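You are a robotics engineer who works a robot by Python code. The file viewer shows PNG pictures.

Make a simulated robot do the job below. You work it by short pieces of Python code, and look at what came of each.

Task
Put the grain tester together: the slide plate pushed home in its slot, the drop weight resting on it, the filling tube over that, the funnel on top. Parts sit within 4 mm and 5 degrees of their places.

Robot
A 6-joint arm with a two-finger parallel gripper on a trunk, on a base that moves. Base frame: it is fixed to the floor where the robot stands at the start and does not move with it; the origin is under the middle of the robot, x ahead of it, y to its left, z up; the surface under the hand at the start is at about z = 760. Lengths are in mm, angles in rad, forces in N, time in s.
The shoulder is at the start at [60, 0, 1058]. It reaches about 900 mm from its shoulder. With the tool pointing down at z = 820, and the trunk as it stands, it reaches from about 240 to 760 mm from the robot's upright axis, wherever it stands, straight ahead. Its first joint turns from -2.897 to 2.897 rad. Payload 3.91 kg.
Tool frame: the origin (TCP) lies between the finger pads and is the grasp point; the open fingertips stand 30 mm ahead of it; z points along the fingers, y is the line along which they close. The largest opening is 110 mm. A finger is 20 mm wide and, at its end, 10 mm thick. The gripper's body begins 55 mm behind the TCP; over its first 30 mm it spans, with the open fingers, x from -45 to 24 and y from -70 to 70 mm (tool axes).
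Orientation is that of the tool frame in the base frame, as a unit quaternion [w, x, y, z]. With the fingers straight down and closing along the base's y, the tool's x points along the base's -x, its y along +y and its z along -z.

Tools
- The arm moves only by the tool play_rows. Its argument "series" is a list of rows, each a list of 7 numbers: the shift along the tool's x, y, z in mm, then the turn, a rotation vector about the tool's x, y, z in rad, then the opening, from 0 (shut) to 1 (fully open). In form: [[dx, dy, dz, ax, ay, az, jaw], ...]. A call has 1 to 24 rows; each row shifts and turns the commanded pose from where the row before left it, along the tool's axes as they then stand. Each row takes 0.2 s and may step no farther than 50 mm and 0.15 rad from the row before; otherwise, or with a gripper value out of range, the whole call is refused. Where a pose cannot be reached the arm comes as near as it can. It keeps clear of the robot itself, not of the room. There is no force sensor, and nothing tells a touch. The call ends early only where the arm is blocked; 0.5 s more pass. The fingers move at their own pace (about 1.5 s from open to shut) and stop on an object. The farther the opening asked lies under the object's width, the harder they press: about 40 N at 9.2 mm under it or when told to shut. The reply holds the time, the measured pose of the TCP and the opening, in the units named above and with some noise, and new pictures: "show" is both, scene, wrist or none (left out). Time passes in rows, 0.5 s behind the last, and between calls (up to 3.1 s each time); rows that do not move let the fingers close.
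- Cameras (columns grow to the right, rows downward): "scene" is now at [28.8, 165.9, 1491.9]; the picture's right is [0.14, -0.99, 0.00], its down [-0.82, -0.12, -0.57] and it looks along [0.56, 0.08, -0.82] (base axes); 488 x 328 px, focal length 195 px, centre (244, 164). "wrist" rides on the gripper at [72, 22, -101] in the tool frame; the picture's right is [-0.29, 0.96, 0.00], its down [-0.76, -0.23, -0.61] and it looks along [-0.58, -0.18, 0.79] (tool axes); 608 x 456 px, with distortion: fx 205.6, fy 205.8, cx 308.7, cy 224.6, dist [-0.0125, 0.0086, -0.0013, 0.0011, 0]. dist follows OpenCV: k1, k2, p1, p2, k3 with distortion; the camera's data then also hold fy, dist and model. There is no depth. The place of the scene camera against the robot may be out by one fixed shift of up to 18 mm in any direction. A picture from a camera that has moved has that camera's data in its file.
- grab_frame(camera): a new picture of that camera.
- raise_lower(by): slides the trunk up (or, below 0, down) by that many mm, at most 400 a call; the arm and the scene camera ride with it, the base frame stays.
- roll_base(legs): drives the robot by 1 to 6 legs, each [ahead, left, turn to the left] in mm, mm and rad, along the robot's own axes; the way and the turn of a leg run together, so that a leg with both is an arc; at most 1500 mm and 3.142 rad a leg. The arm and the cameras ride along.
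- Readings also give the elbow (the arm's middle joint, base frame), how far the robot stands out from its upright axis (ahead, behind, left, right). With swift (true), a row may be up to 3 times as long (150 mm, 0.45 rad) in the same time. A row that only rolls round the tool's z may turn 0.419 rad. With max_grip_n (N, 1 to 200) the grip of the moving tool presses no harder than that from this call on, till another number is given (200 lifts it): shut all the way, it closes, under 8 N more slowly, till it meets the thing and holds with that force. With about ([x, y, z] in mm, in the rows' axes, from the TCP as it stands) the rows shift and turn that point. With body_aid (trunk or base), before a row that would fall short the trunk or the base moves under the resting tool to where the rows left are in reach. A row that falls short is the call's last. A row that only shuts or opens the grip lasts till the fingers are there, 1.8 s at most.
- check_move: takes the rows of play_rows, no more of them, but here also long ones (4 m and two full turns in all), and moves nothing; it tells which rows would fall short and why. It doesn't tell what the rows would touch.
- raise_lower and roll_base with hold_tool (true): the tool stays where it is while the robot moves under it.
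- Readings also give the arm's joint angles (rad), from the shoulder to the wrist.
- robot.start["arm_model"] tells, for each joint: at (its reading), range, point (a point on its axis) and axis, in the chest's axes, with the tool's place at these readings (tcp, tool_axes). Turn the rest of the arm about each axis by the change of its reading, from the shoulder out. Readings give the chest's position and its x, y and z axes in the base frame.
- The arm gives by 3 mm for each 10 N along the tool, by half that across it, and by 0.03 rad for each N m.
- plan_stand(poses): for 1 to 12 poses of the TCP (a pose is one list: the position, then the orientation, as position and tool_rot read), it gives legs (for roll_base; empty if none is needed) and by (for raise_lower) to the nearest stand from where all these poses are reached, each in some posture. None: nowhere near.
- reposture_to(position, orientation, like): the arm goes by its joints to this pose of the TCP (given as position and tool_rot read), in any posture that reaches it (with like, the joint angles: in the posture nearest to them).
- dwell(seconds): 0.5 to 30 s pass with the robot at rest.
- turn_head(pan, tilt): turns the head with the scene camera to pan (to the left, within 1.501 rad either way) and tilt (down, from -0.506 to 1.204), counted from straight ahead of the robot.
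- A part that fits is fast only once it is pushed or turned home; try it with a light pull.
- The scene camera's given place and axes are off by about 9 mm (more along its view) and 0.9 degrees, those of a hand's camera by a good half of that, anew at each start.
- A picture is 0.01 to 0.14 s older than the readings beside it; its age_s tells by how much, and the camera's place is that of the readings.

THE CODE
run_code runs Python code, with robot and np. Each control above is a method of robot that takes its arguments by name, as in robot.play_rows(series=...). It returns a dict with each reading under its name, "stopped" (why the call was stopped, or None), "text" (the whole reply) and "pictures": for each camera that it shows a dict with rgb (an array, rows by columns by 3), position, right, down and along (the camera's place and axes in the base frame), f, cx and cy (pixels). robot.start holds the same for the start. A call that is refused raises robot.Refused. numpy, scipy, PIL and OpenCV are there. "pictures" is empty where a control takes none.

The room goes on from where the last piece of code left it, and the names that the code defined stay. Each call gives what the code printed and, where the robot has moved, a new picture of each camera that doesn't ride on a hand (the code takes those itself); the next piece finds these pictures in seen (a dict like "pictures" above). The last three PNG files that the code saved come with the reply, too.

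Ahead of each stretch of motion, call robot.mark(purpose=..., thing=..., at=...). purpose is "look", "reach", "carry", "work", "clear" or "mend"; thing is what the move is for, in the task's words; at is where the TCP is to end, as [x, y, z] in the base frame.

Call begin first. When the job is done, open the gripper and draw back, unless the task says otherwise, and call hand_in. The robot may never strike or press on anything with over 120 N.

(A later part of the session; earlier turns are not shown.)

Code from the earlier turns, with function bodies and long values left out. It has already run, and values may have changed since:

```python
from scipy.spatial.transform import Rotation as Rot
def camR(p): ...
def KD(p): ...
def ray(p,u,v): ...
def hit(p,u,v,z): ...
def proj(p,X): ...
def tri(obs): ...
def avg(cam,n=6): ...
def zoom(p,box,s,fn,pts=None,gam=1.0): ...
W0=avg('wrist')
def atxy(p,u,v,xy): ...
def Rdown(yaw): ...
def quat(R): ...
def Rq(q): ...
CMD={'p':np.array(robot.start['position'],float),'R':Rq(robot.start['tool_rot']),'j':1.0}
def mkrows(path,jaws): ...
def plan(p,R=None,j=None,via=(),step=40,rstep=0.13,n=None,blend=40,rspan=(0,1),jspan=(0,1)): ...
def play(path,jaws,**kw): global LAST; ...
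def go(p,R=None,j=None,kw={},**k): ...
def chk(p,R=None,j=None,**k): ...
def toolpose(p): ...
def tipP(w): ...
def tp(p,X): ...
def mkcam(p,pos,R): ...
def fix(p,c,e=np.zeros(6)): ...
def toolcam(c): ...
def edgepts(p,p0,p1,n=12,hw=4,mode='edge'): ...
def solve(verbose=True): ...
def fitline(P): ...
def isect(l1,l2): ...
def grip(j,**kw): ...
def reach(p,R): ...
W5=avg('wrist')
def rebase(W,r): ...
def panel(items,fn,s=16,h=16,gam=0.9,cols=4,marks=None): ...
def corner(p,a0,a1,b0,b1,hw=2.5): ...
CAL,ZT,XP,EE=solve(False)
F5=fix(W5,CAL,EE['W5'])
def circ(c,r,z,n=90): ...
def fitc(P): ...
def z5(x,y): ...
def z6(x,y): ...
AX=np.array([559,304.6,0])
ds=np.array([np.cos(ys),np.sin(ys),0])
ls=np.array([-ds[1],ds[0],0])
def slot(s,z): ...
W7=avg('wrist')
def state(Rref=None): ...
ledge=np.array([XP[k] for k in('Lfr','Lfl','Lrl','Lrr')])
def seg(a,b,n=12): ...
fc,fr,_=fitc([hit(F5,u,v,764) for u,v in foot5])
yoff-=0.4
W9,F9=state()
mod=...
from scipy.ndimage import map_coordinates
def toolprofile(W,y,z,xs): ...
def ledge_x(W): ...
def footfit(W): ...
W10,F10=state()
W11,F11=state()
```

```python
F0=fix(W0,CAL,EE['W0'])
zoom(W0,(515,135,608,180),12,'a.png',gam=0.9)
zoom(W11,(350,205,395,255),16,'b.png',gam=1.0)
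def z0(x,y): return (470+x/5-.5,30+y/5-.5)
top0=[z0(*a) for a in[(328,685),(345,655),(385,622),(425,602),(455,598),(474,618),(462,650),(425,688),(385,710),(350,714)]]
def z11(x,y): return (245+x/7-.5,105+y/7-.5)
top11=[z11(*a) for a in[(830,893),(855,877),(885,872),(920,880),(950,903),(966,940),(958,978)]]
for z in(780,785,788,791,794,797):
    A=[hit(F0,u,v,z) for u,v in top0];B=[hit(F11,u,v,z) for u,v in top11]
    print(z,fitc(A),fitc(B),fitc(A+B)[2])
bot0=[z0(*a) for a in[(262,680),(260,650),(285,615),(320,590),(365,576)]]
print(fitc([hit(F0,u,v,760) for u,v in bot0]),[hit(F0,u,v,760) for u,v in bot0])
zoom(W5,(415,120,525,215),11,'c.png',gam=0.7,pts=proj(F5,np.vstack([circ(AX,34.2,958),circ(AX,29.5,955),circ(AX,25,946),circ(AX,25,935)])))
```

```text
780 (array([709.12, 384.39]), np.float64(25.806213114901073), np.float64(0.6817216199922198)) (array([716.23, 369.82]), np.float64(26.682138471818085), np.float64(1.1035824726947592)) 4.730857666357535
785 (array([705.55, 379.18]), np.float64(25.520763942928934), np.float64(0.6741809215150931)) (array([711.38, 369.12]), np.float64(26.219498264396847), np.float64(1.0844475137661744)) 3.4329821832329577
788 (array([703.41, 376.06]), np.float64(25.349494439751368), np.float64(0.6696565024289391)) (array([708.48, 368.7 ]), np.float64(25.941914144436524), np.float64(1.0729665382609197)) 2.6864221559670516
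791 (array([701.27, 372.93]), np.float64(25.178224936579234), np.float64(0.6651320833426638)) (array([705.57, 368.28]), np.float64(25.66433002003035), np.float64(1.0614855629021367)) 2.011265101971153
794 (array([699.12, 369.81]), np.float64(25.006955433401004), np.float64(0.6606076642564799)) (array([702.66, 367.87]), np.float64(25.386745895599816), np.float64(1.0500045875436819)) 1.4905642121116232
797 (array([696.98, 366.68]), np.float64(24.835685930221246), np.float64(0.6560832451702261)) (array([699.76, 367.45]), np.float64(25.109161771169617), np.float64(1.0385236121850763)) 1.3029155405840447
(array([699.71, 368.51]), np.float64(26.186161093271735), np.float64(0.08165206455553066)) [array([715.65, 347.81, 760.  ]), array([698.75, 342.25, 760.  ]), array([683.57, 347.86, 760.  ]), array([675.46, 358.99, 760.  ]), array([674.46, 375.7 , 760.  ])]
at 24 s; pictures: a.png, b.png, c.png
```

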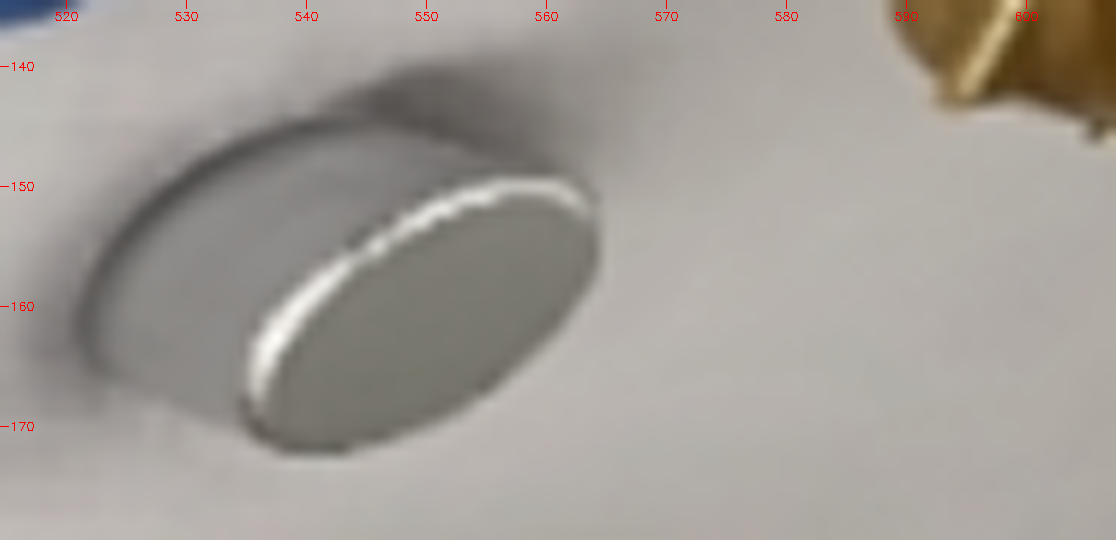

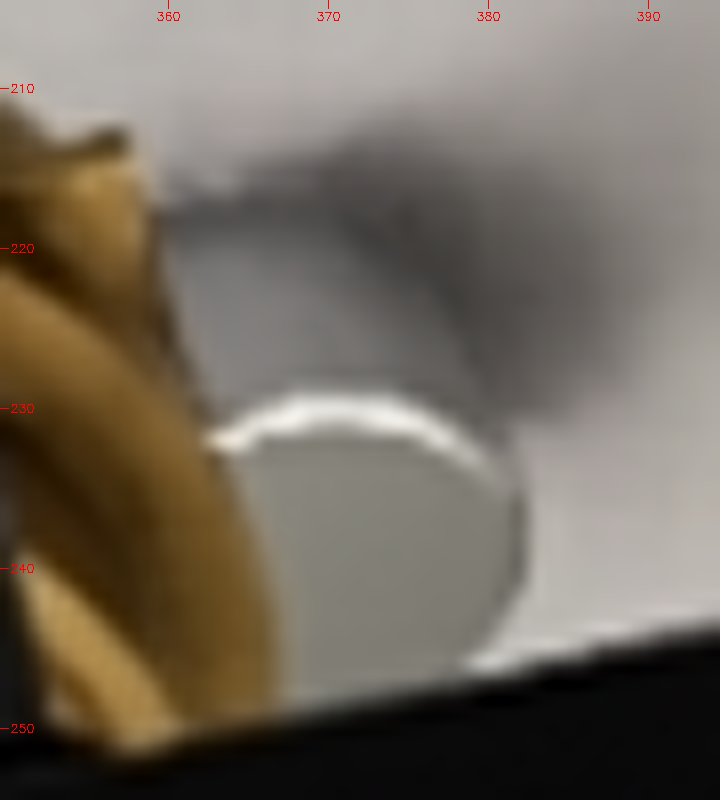

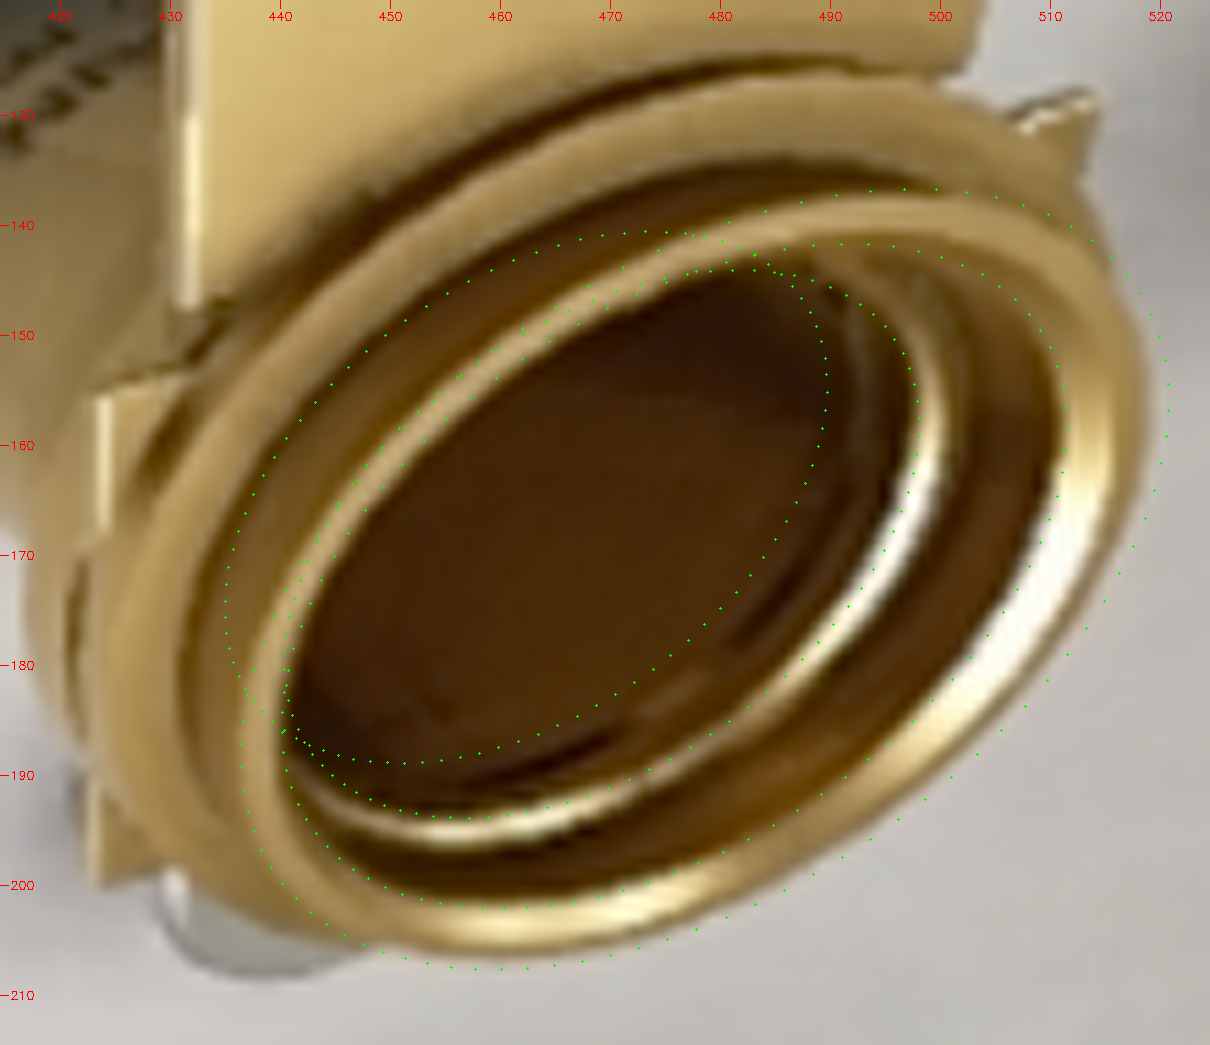

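```python
robot.mark(purpose='clear',thing='slide plate',at=[515,306,1025])
pz=slot(-57,972.8)
p1=[(pz,CMD['R']),(pz,CMD['R'])]; j1=[0.0,0.38]
CMDs=dict(CMD); CMD.update(p=pz,j=0.38)
p2,j2=plan([520,308,1030],Rdown(0.03),0.62,via=[pz+[0,0,36]],step=22,blend=22)
CMD.update(CMDs)
r=play(p1+p2,j1+j2)
W12,F12=state()
zoom(W12,(0,0,608,456),2,'a.png',gam=0.8)
rear=np.array([AX+ds*(-57.4-12.5)+ls*y+[0,0,937.3] for y in np.linspace(-27.7,27.7,12)])
zoom(W12,(235,90,385,250),7,'b.png',gam=0.8,pts=proj(F12,np.vstack([mod,rear])))
```

```text
t 26.1 rows 8 pos [519.7, 309.0, 1031.0] err [-0.3  1.   1. ] roterr(mrad) [-3.91 -6.06 -4.  ] grip 68.4 q [-0.325, 0.459, 0.0, 1.524, -0.005, 1.154, 0.3]
tool [ 520.19  307.91 1030.1 ] d [ 0.19 -0.09  0.1 ] rot [-2.6  -6.08 -2.7 ]
at 26 s; pictures: scene, a.png, b.png
```

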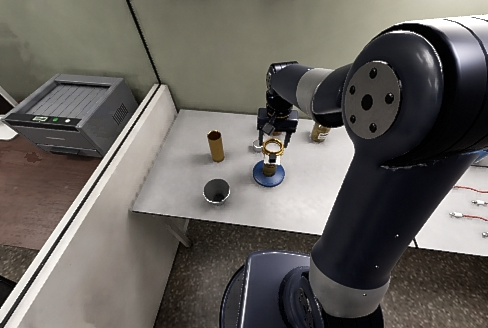

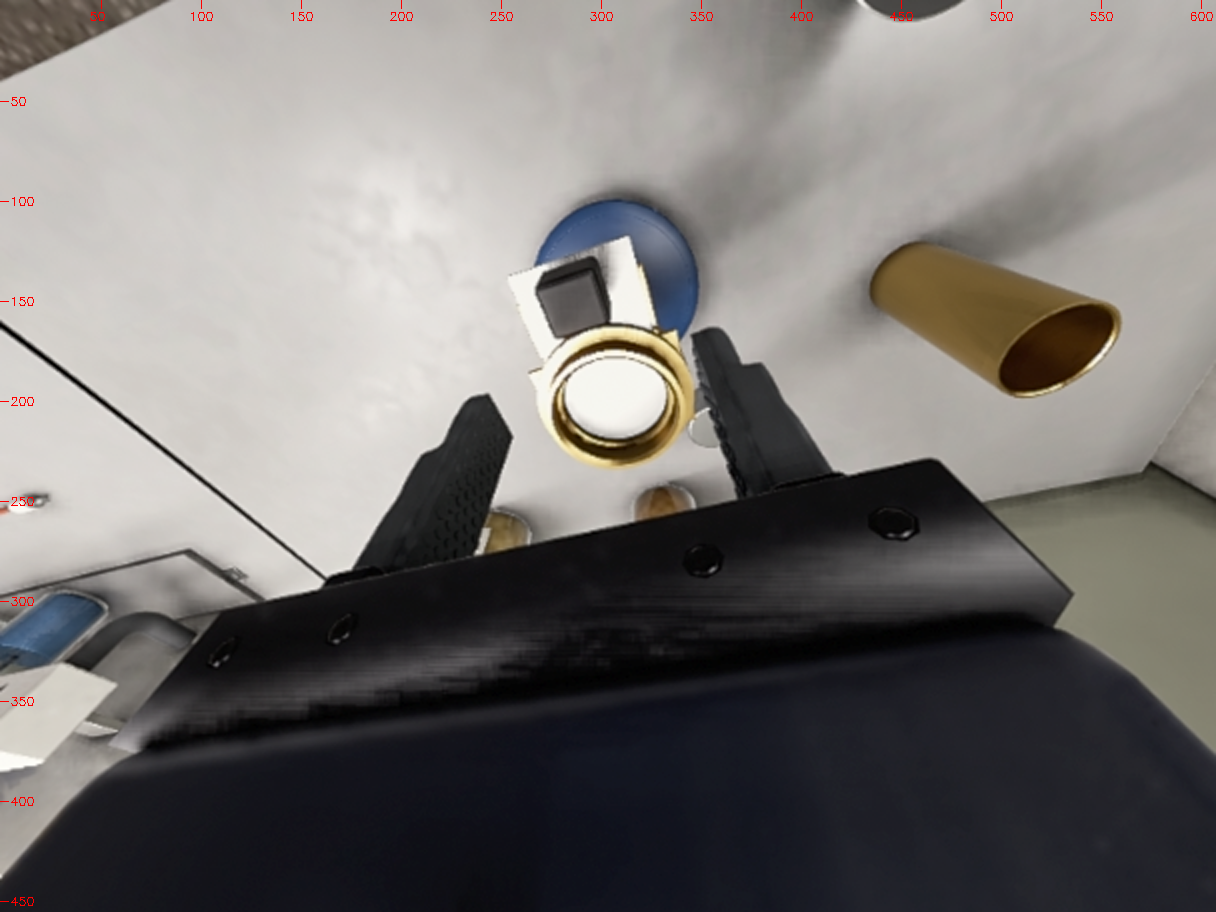

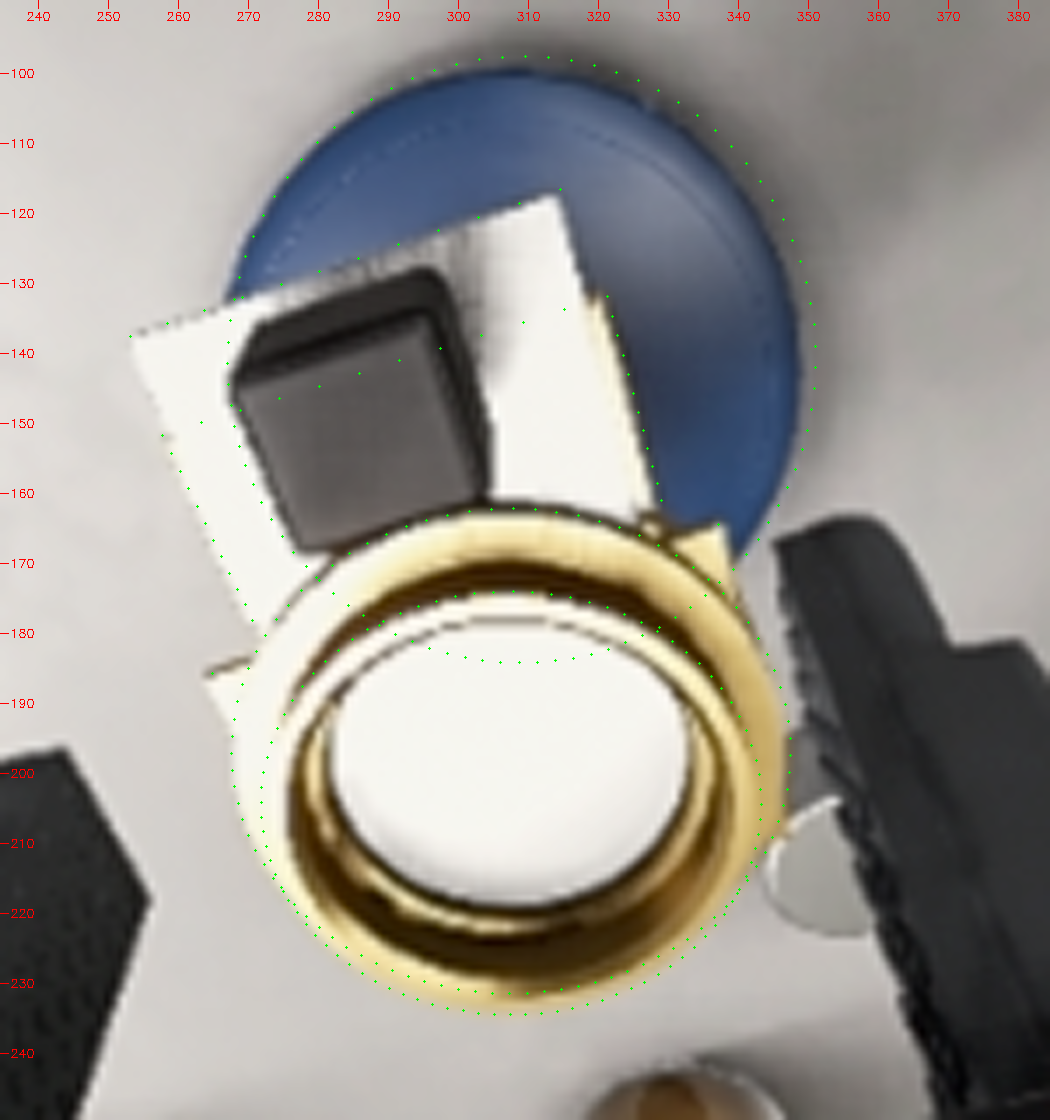

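```python
CMD['R']=Rot.from_rotvec([-0.002,-0.0055,-0.0025]).as_matrix()@CMD['R']
robot.mark(purpose='reach',thing='drop weight',at=[699,368,814])
r=go([699,368,868],Rdown(0.03),0.68,via=[[690,364,1030]],step=40,blend=90)
W13,F13=state()
zoom(W13,(0,0,608,456),2,'a.png',gam=0.8)
zoom(W13,(240,110,380,230),8,'b.png',gam=0.9,pts=proj(F13,np.vstack([circ((699,368),24.5,796),circ((699,368),24.5,760)])))
```

```text
t 29.1 rows 11 pos [697.6, 369.9, 869.2] err [-1.4  1.9  1.2] roterr(mrad) [-0.03  2.    4.  ] grip 74.6 q [-0.325, 1.155, 0.0, 0.813, 0.0, 1.173, 0.29]
tool [698.93 369.73 868.77] d [-0.07  1.73  0.77] rot [-1.2   0.79  3.96]
at 29 s; pictures: scene, a.png, b.png
```

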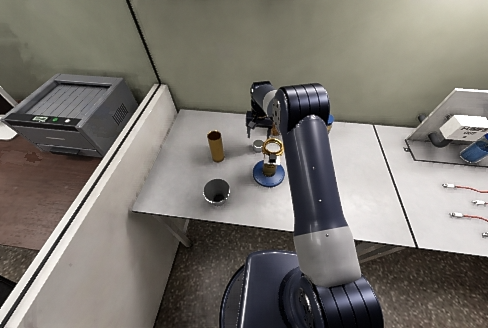

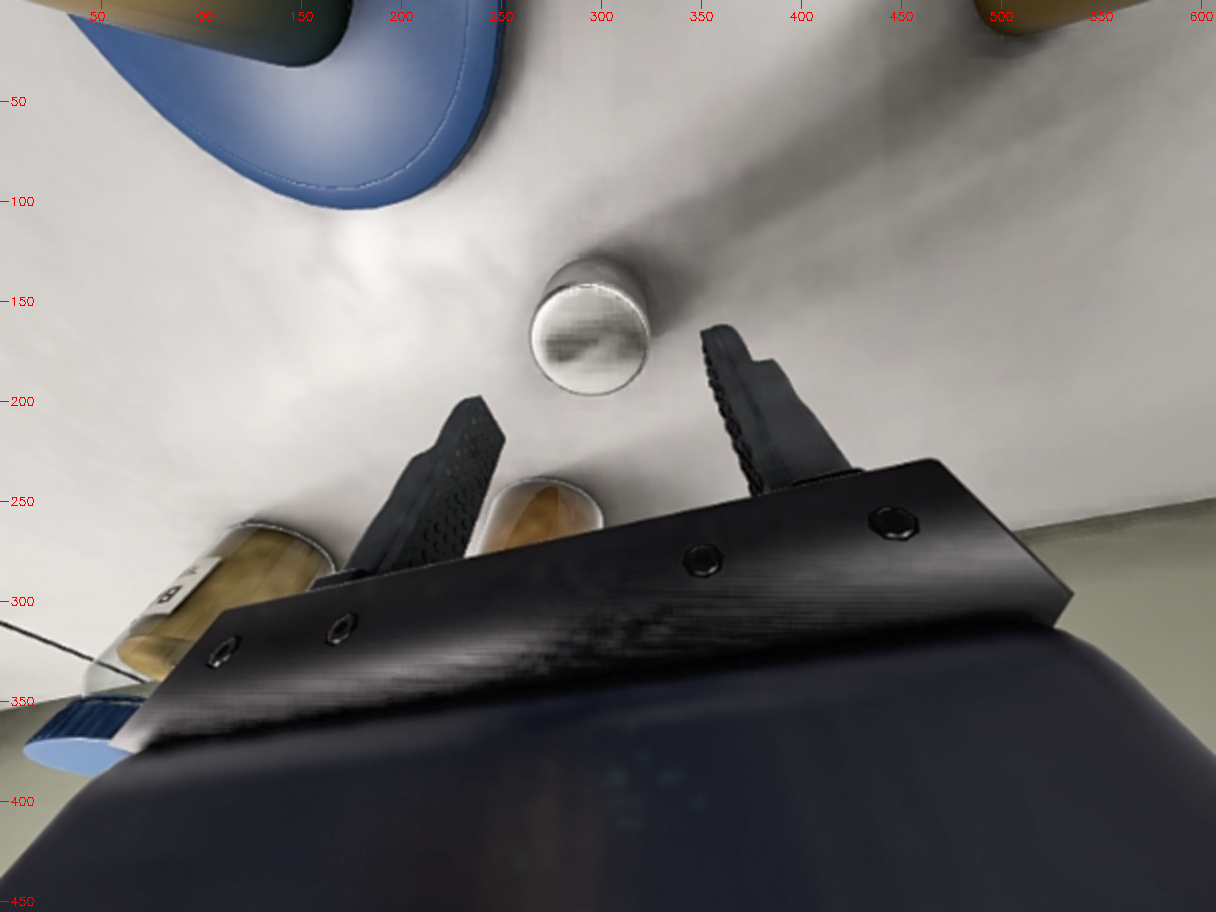

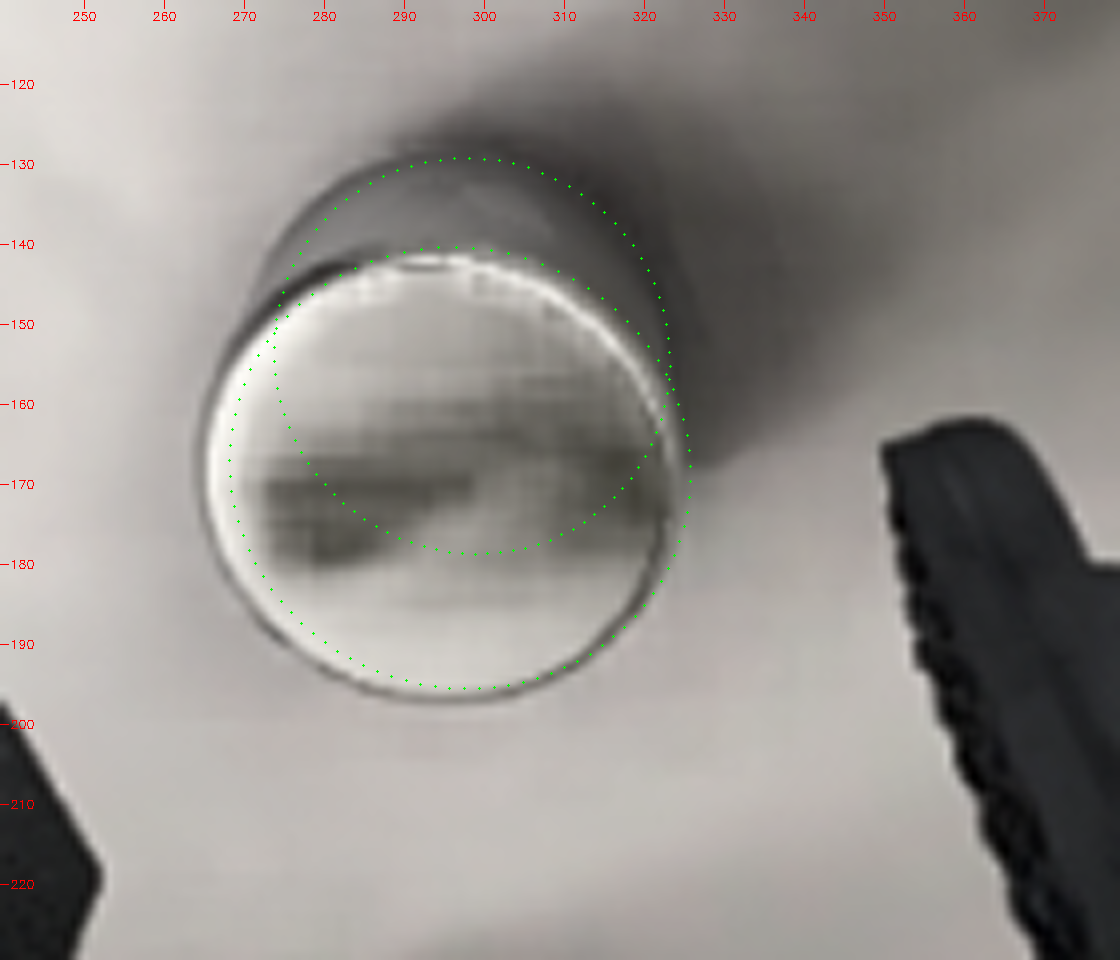

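```python
def zz(box,s): return lambda x,y:(box[0]+x/s-.5,box[1]+y/s-.5)
z13=zz((240,110),8)
top13=[z13(*a) for a in[(196,470),(212,375),(270,295),(345,256),(430,247),(520,262),(610,320),(665,400),(681,480),(660,575),(600,655),(520,695),(440,703),(340,685),(260,630),(210,550)]]
for z in(793,795,797): print(z,fitc([hit(F13,u,v,z) for u,v in top13]),fitc([hit(F0,u,v,z) for u,v in top0]))
wc,wr,_=fitc([hit(F13,u,v,795) for u,v in top13])
o13=toolpose(W13)[0]; CMD['p']=o13.copy()
robot.mark(purpose='reach',thing='drop weight',at=[wc[0],wc[1],813.5])
r=go([wc[0],wc[1],813.5],j=0.60,via=[[wc[0],wc[1],845]],step=20)
W14,F14=state()
zoom(W14,(220,130,390,280),7,'a.png',gam=0.8,pts=proj(F14,np.vstack([circ(wc,wr,795),circ(wc,wr,760)])))
```

```text
793 (array([700.54, 364.79]), np.float64(26.37097669226573), np.float64(0.22610045614303953)) (array([699.84, 370.85]), np.float64(25.064045267798562), np.float64(0.6621158039518881))
795 (array([699.76, 365.15]), np.float64(26.061444466619857), np.float64(0.22344657728881975)) (array([698.41, 368.76]), np.float64(24.949865599020367), np.float64(0.6590995245609778))
797 (array([698.97, 365.5 ]), np.float64(25.751912240964067), np.float64(0.22079269843459265)) (array([696.98, 366.68]), np.float64(24.835685930221246), np.float64(0.6560832451702261))
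t 31.1 rows 6 pos [699.8, 364.8, 811.6] err [ 0.04 -0.35 -1.9 ] roterr(mrad) [-0.12  8.    4.  ] grip 66.4 q [-0.316, 1.248, 0.0, 0.806, 0.003, 1.093, 0.279]
tool [697.77 364.3  813.98] d [-1.99 -0.85  0.48] rot [-0.33  7.23  3.59]
at 31 s; pictures: scene, a.png
```

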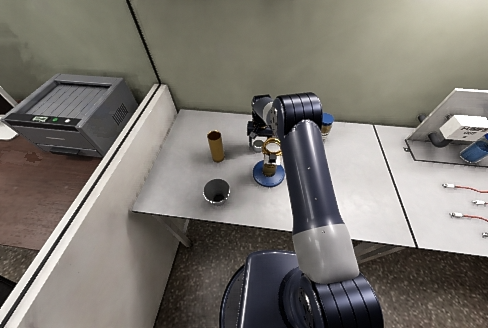

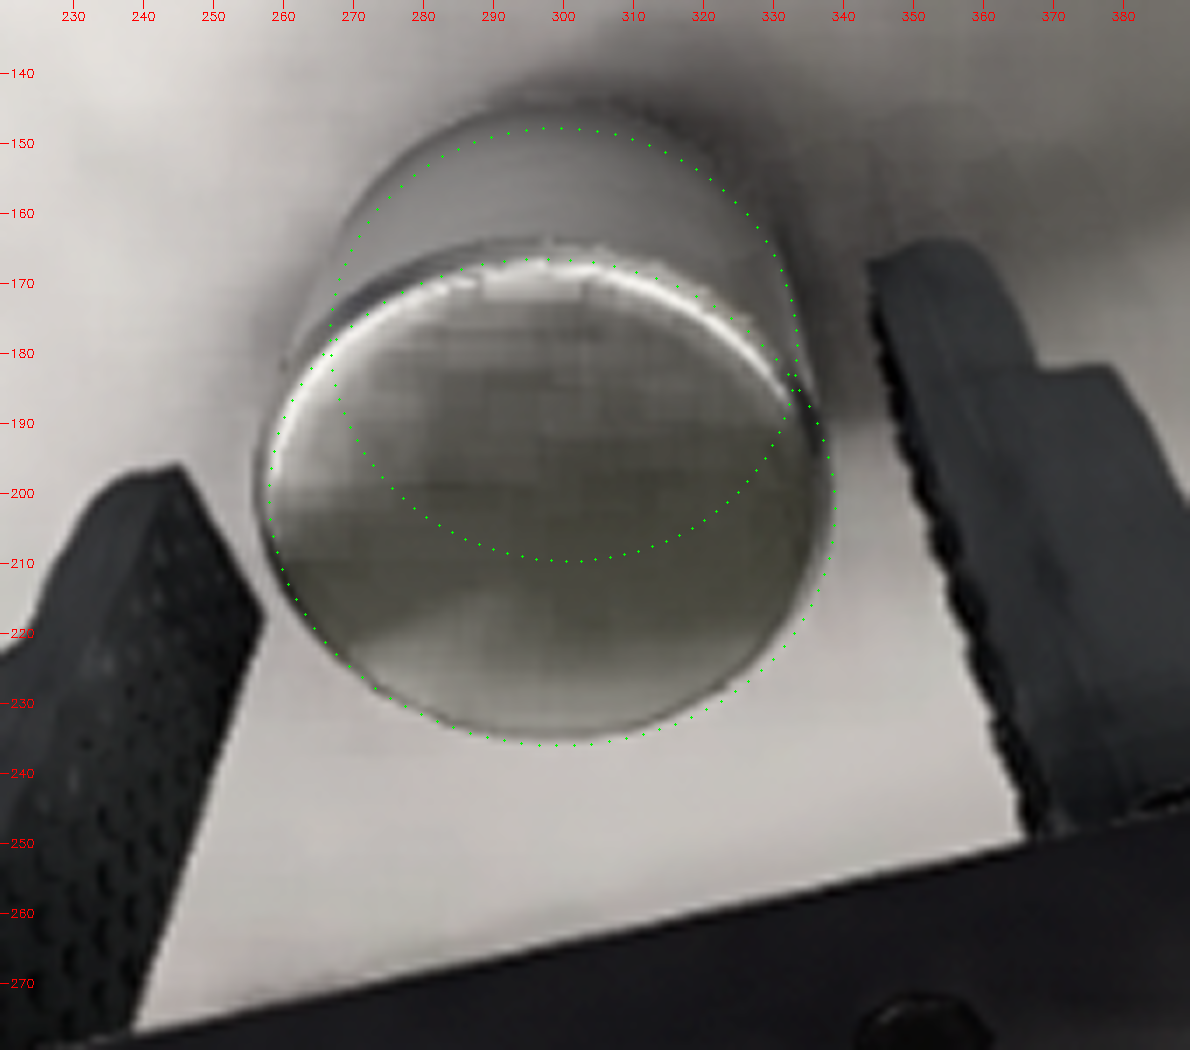

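```python
robot.mark(purpose='reach',thing='drop weight',at=[wc[0],wc[1],813.5])
r=grip(0.0)
W15,F15=state()
zoom(W15,(220,130,390,280),7,'a.png',gam=0.8)
z14=zz((220,130),7)
top14=[z14(*a) for a in[(254,490),(268,400),(330,315),(430,255),(545,235),(660,262),(760,340),(820,430),(830,510),(800,610),(730,690),(640,732),(550,742),(440,722),(340,660),(275,570)]]
TCAM=toolcam(CAL)
for z in(15,17,19,21): print(z,fitc([hit(TCAM,u,v,z) for u,v in top14]))
bot14=[z14(*a) for a in[(340,228),(385,172),(440,132),(500,108),(560,100),(640,108),(710,150)]]
for z in(52,54): print(z,fitc([hit(TCAM,u,v,z) for u,v in bot14]))
```

```text
t 32.1 rows 1 pos [699.6, 364.4, 812.0] err [-0.16 -0.75 -1.5 ] roterr(mrad) [-2.03  1.97  4.  ] grip 50.3 q [-0.316, 1.244, 0.0, 0.815, 0.002, 1.084, 0.279]
tool [697.5  364.47 814.43] d [-2.26 -0.68  0.93] rot [2.59 1.77 3.22]
15 (array([1.33, 1.31]), np.float64(25.68309939626861), np.float64(0.29379457388572044))
17 (array([0.17, 0.84]), np.float64(26.151748655856164), np.float64(0.29915555494949275))
19 (array([-0.98,  0.36]), np.float64(26.620397915443714), np.float64(0.3045165360132662))
21 (array([-2.13, -0.11]), np.float64(27.089047175031254), np.float64(0.30987751707703787))
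52 (array([-0.25,  1.83]), np.float64(26.996999939491552), np.float64(0.22087810125492266))
54 (array([-1.13,  1.48]), np.float64(27.36529625314178), np.float64(0.22389134682445272))
at 32 s; pictures: scene, a.png
```

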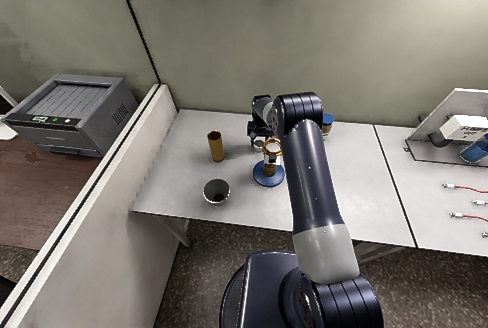

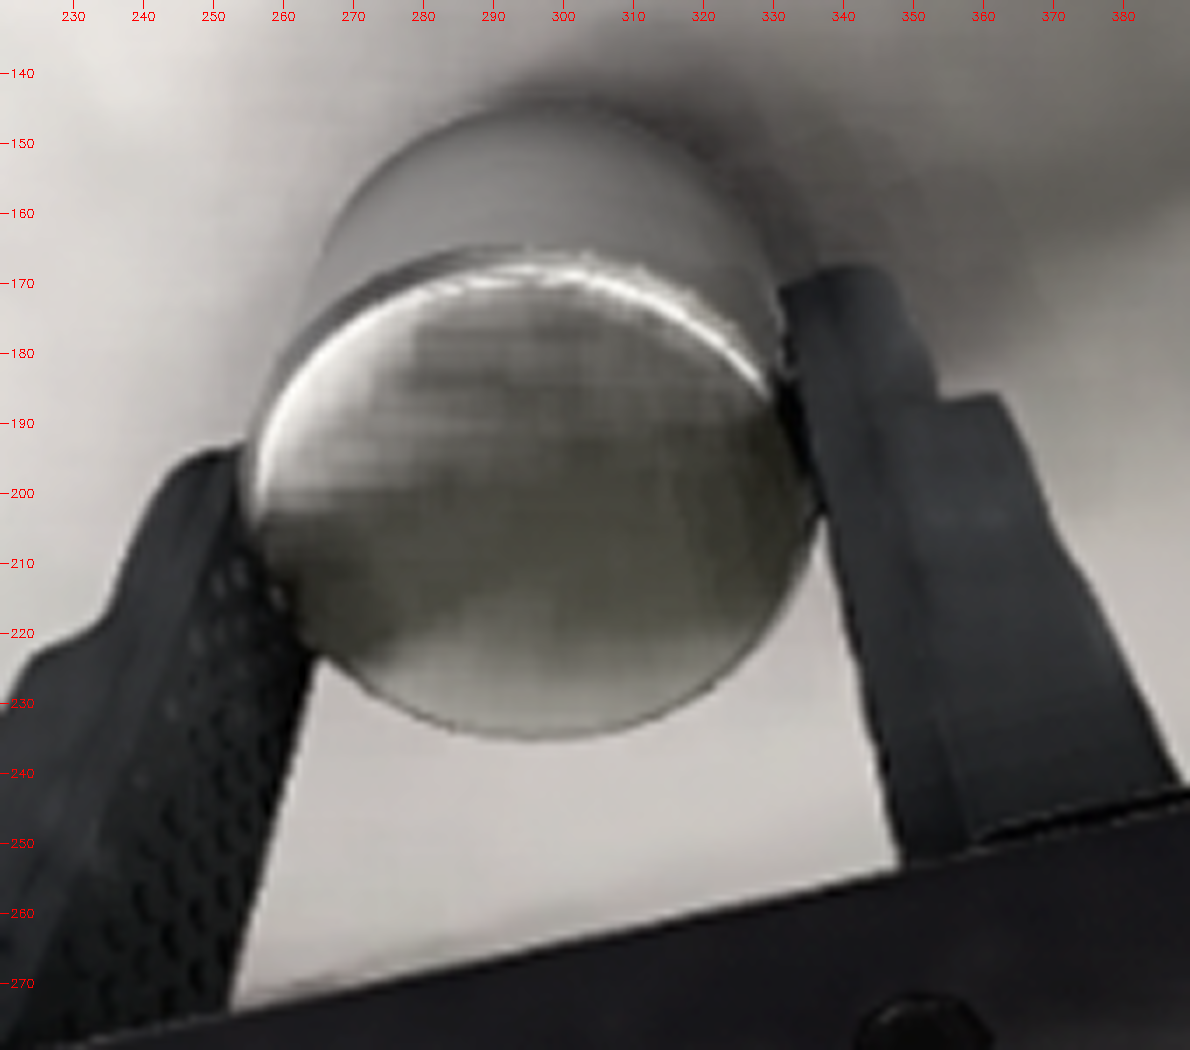

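```python
CMD['p']=CMD['p']+np.array([-1.1,-0.6,0])
CMD['R']=Rot.from_rotvec([0,0.002,0.0035]).as_matrix()@CMD['R']
robot.mark(purpose='carry',thing='drop weight',at=[559,304.5,990])
r=go([559,304.5,1021],Rdown(0.03),via=[[692,362,1040],[575,311,1036]],step=36,blend=85)
W16,F16=state()
o,R=toolpose(W16)
wm=np.vstack([circ((0.3,-0.3),26,16.5),circ((0.3,-0.3),26,53)])@R.T+o
zoom(W16,(220,90,390,260),7,'a.png',gam=0.9,pts=proj(F16,np.vstack([circ(AX,40,946),circ(AX,34.2,958),rear,wm])))
zoom(W16,(220,90,390,260),7,'b.png',gam=1.3)
```

```text
t 35.1 rows 13 pos [559.9, 303.8, 1020.9] err [ 0.9 -0.7 -0.1] roterr(mrad) [-0.06  4.    4.  ] grip 50.3 q [-0.284, 0.56, 0.0, 1.403, 0.003, 1.18, 0.248]
tool [ 558.36  304.17 1020.13] d [-0.64 -0.33 -0.87] rot [1.85 3.21 2.9 ]
at 35 s; pictures: scene, a.png, b.png
```

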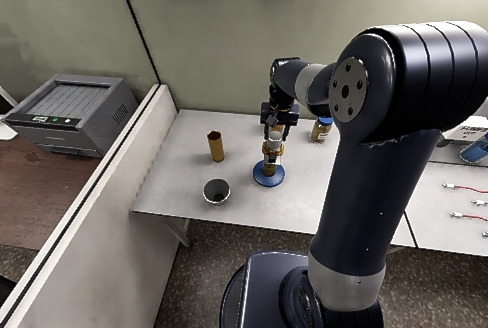

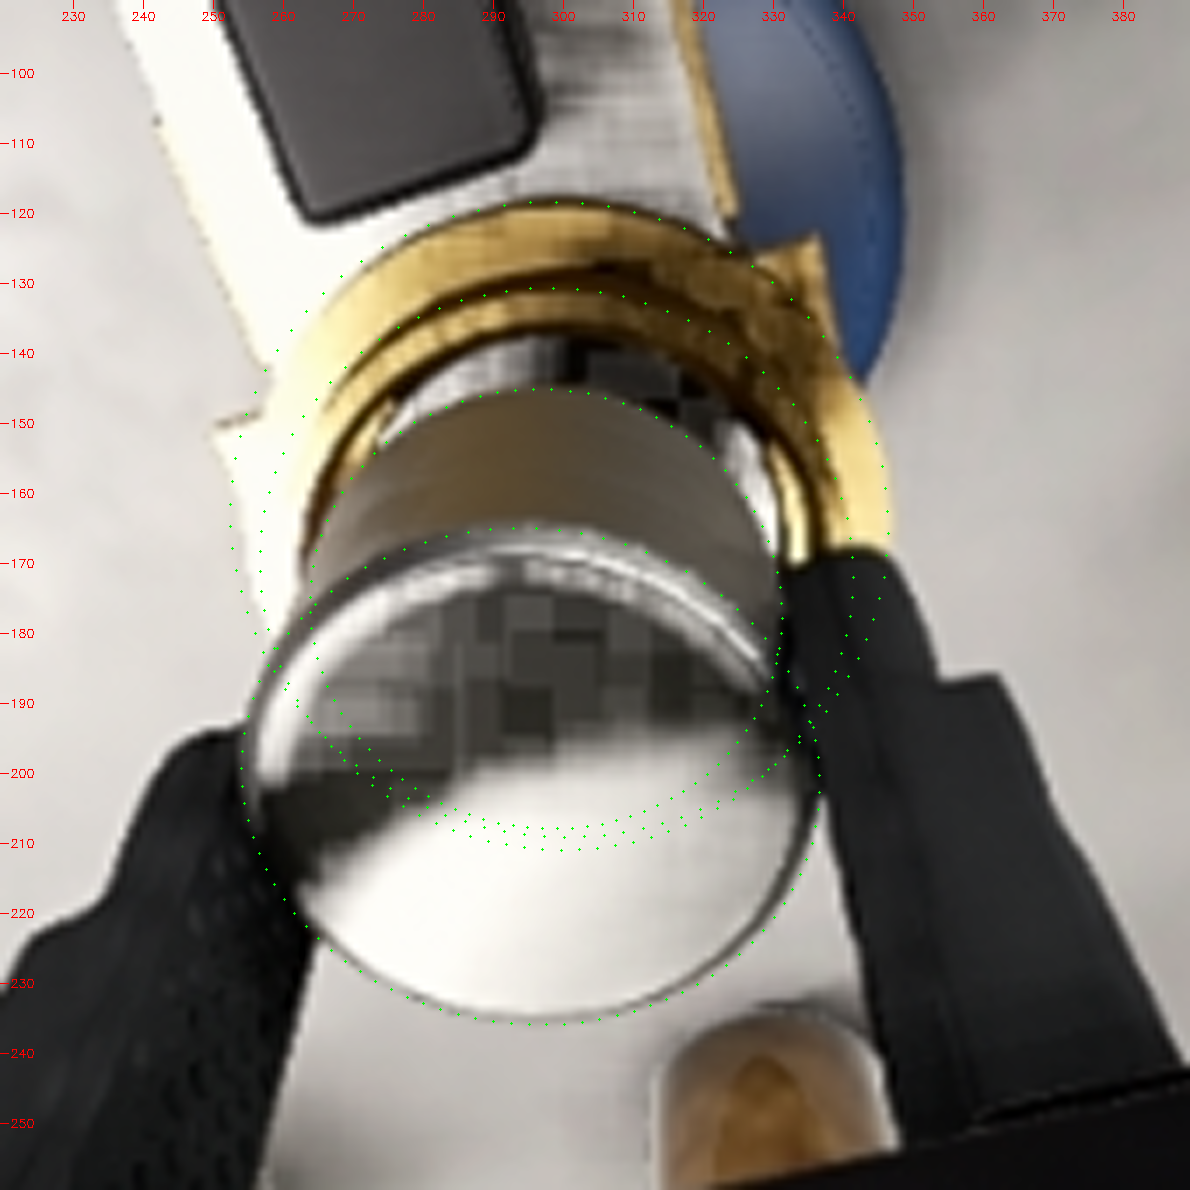

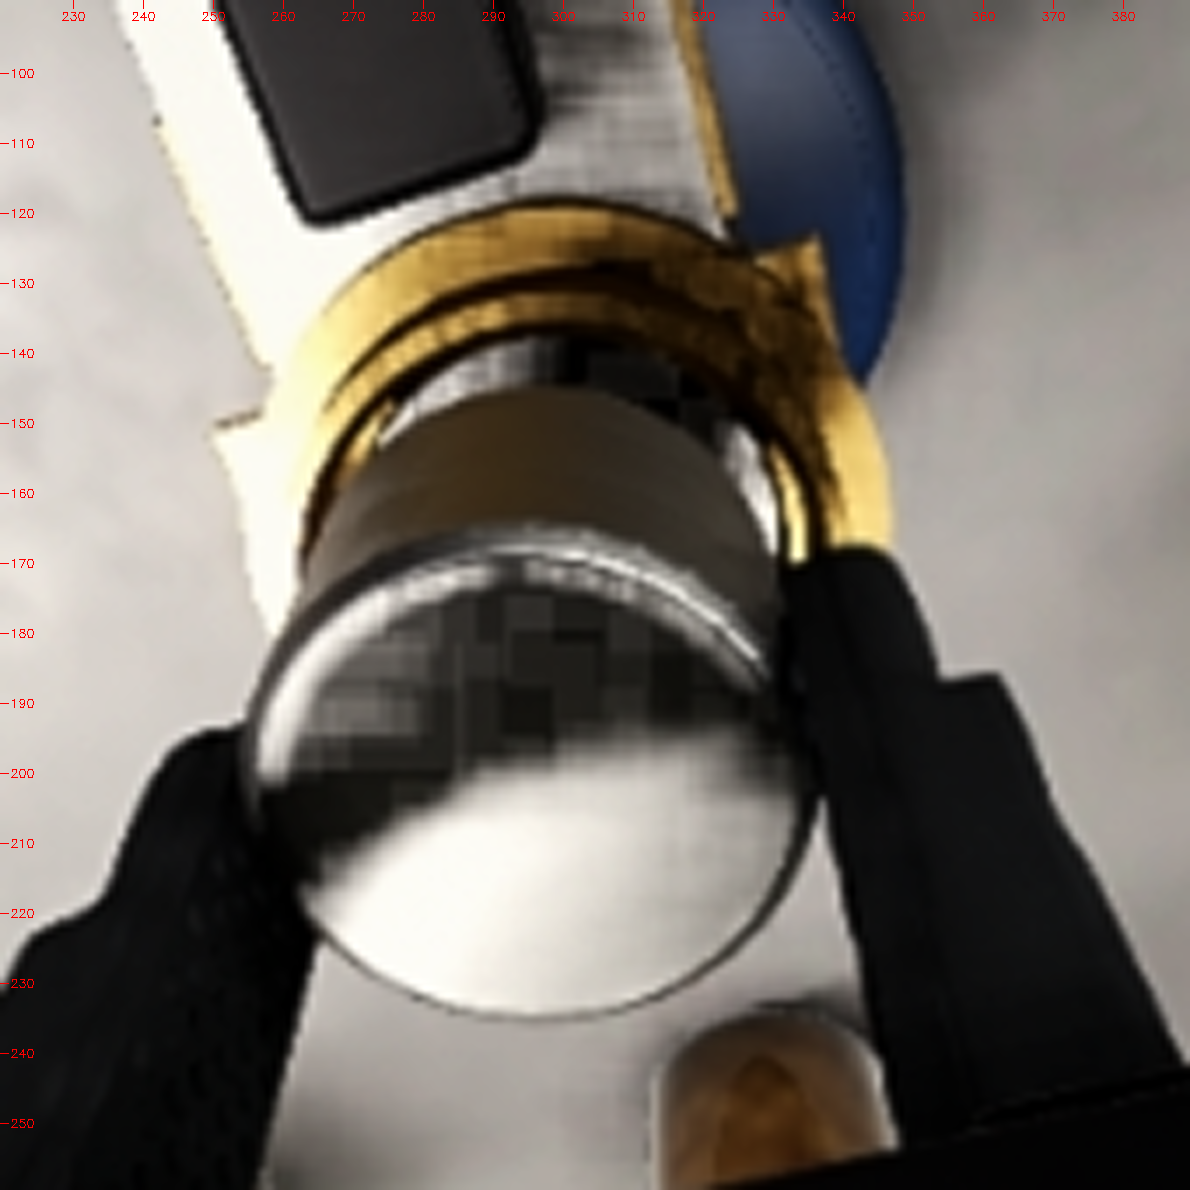

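```python
wb=o+R@np.array([0.3,-0.3,53]); d=AX[:2]-wb[:2]; print(wb,d)
tgt=CMD['p']+np.r_[d,0]; tgt[2]=990.3
robot.mark(purpose='carry',thing='drop weight',at=list(tgt))
r=go(tgt,via=[[tgt[0],tgt[1],1013]],step=6,blend=5)
W17,F17=state()
o,R=toolpose(W17)
wm=np.vstack([circ((0.3,-0.3),26,16.5)])@R.T+o
zoom(W17,(220,110,390,260),7,'a.png',gam=0.9,pts=proj(F17,np.vstack([circ(AX,40,946),circ(AX,34.2,958),wm])))
```

```text
[557.9  303.95 967.13] [1.1  0.65]
t 36.9 rows 8 pos [560.6, 304.8, 988.0] err [ 0.5  -0.35 -2.3 ] roterr(mrad) [4.   0.06 4.  ] grip 50.3 q [-0.284, 0.606, 0.0, 1.433, 0.003, 1.101, 0.248]
tool [561.72 304.06 991.02] d [ 1.62 -1.09  0.72] rot [4.01 0.12 5.28]
at 37 s; pictures: scene, a.png
```

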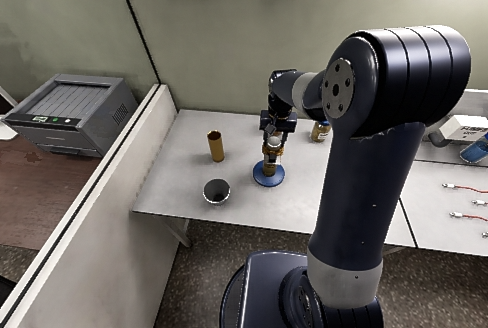

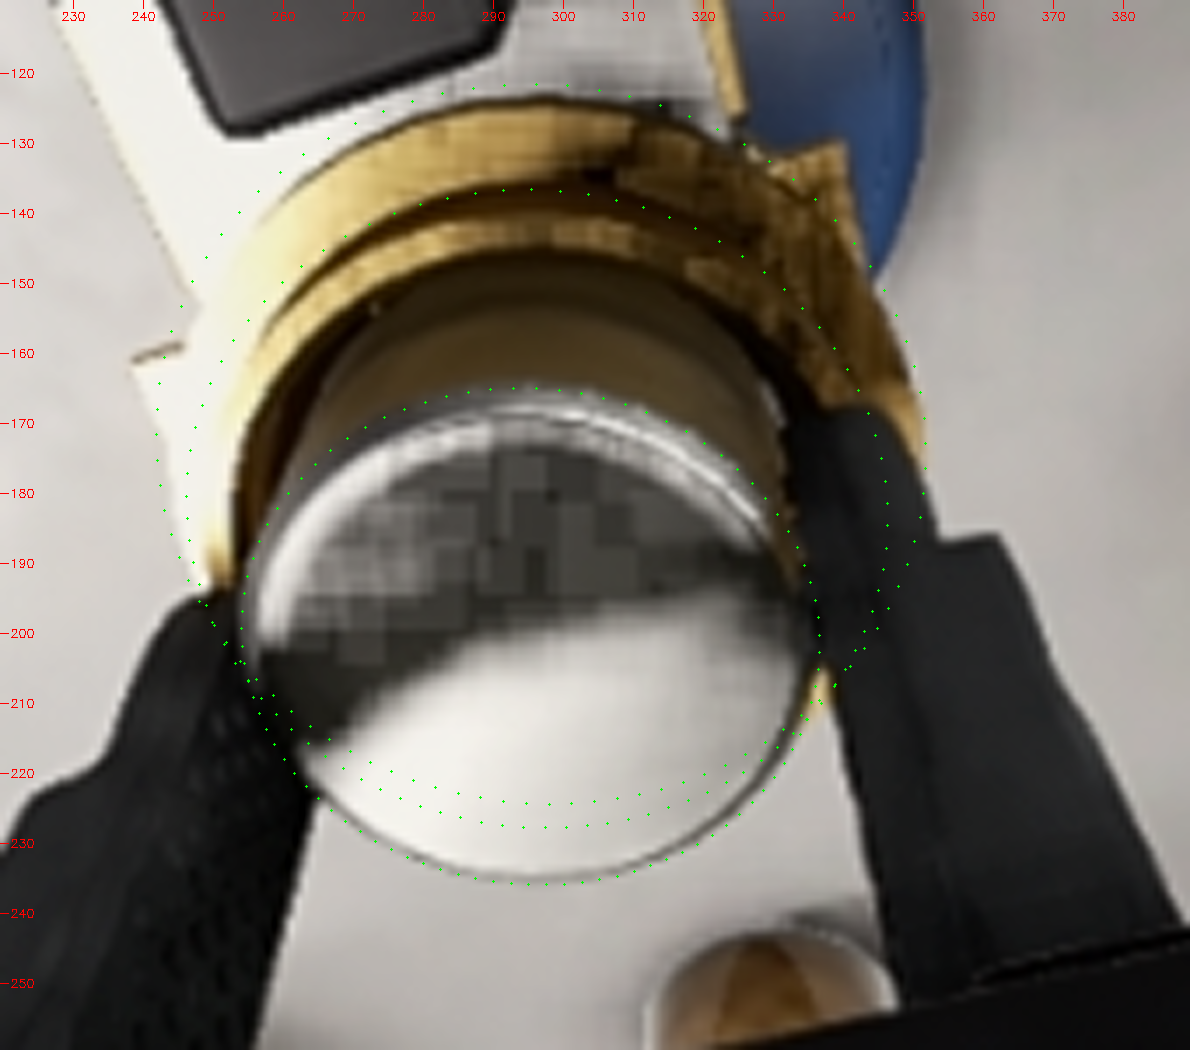

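```python
zoom(W12,(425,110,570,210),8,'a.png',gam=0.9)
zoom(W7,(440,180,590,295),8,'b.png',gam=0.9)
zoom(W7,(420,0,600,140),7,'c.png',gam=0.9)
```

```text
at 37 s; pictures: a.png, b.png, c.png
```

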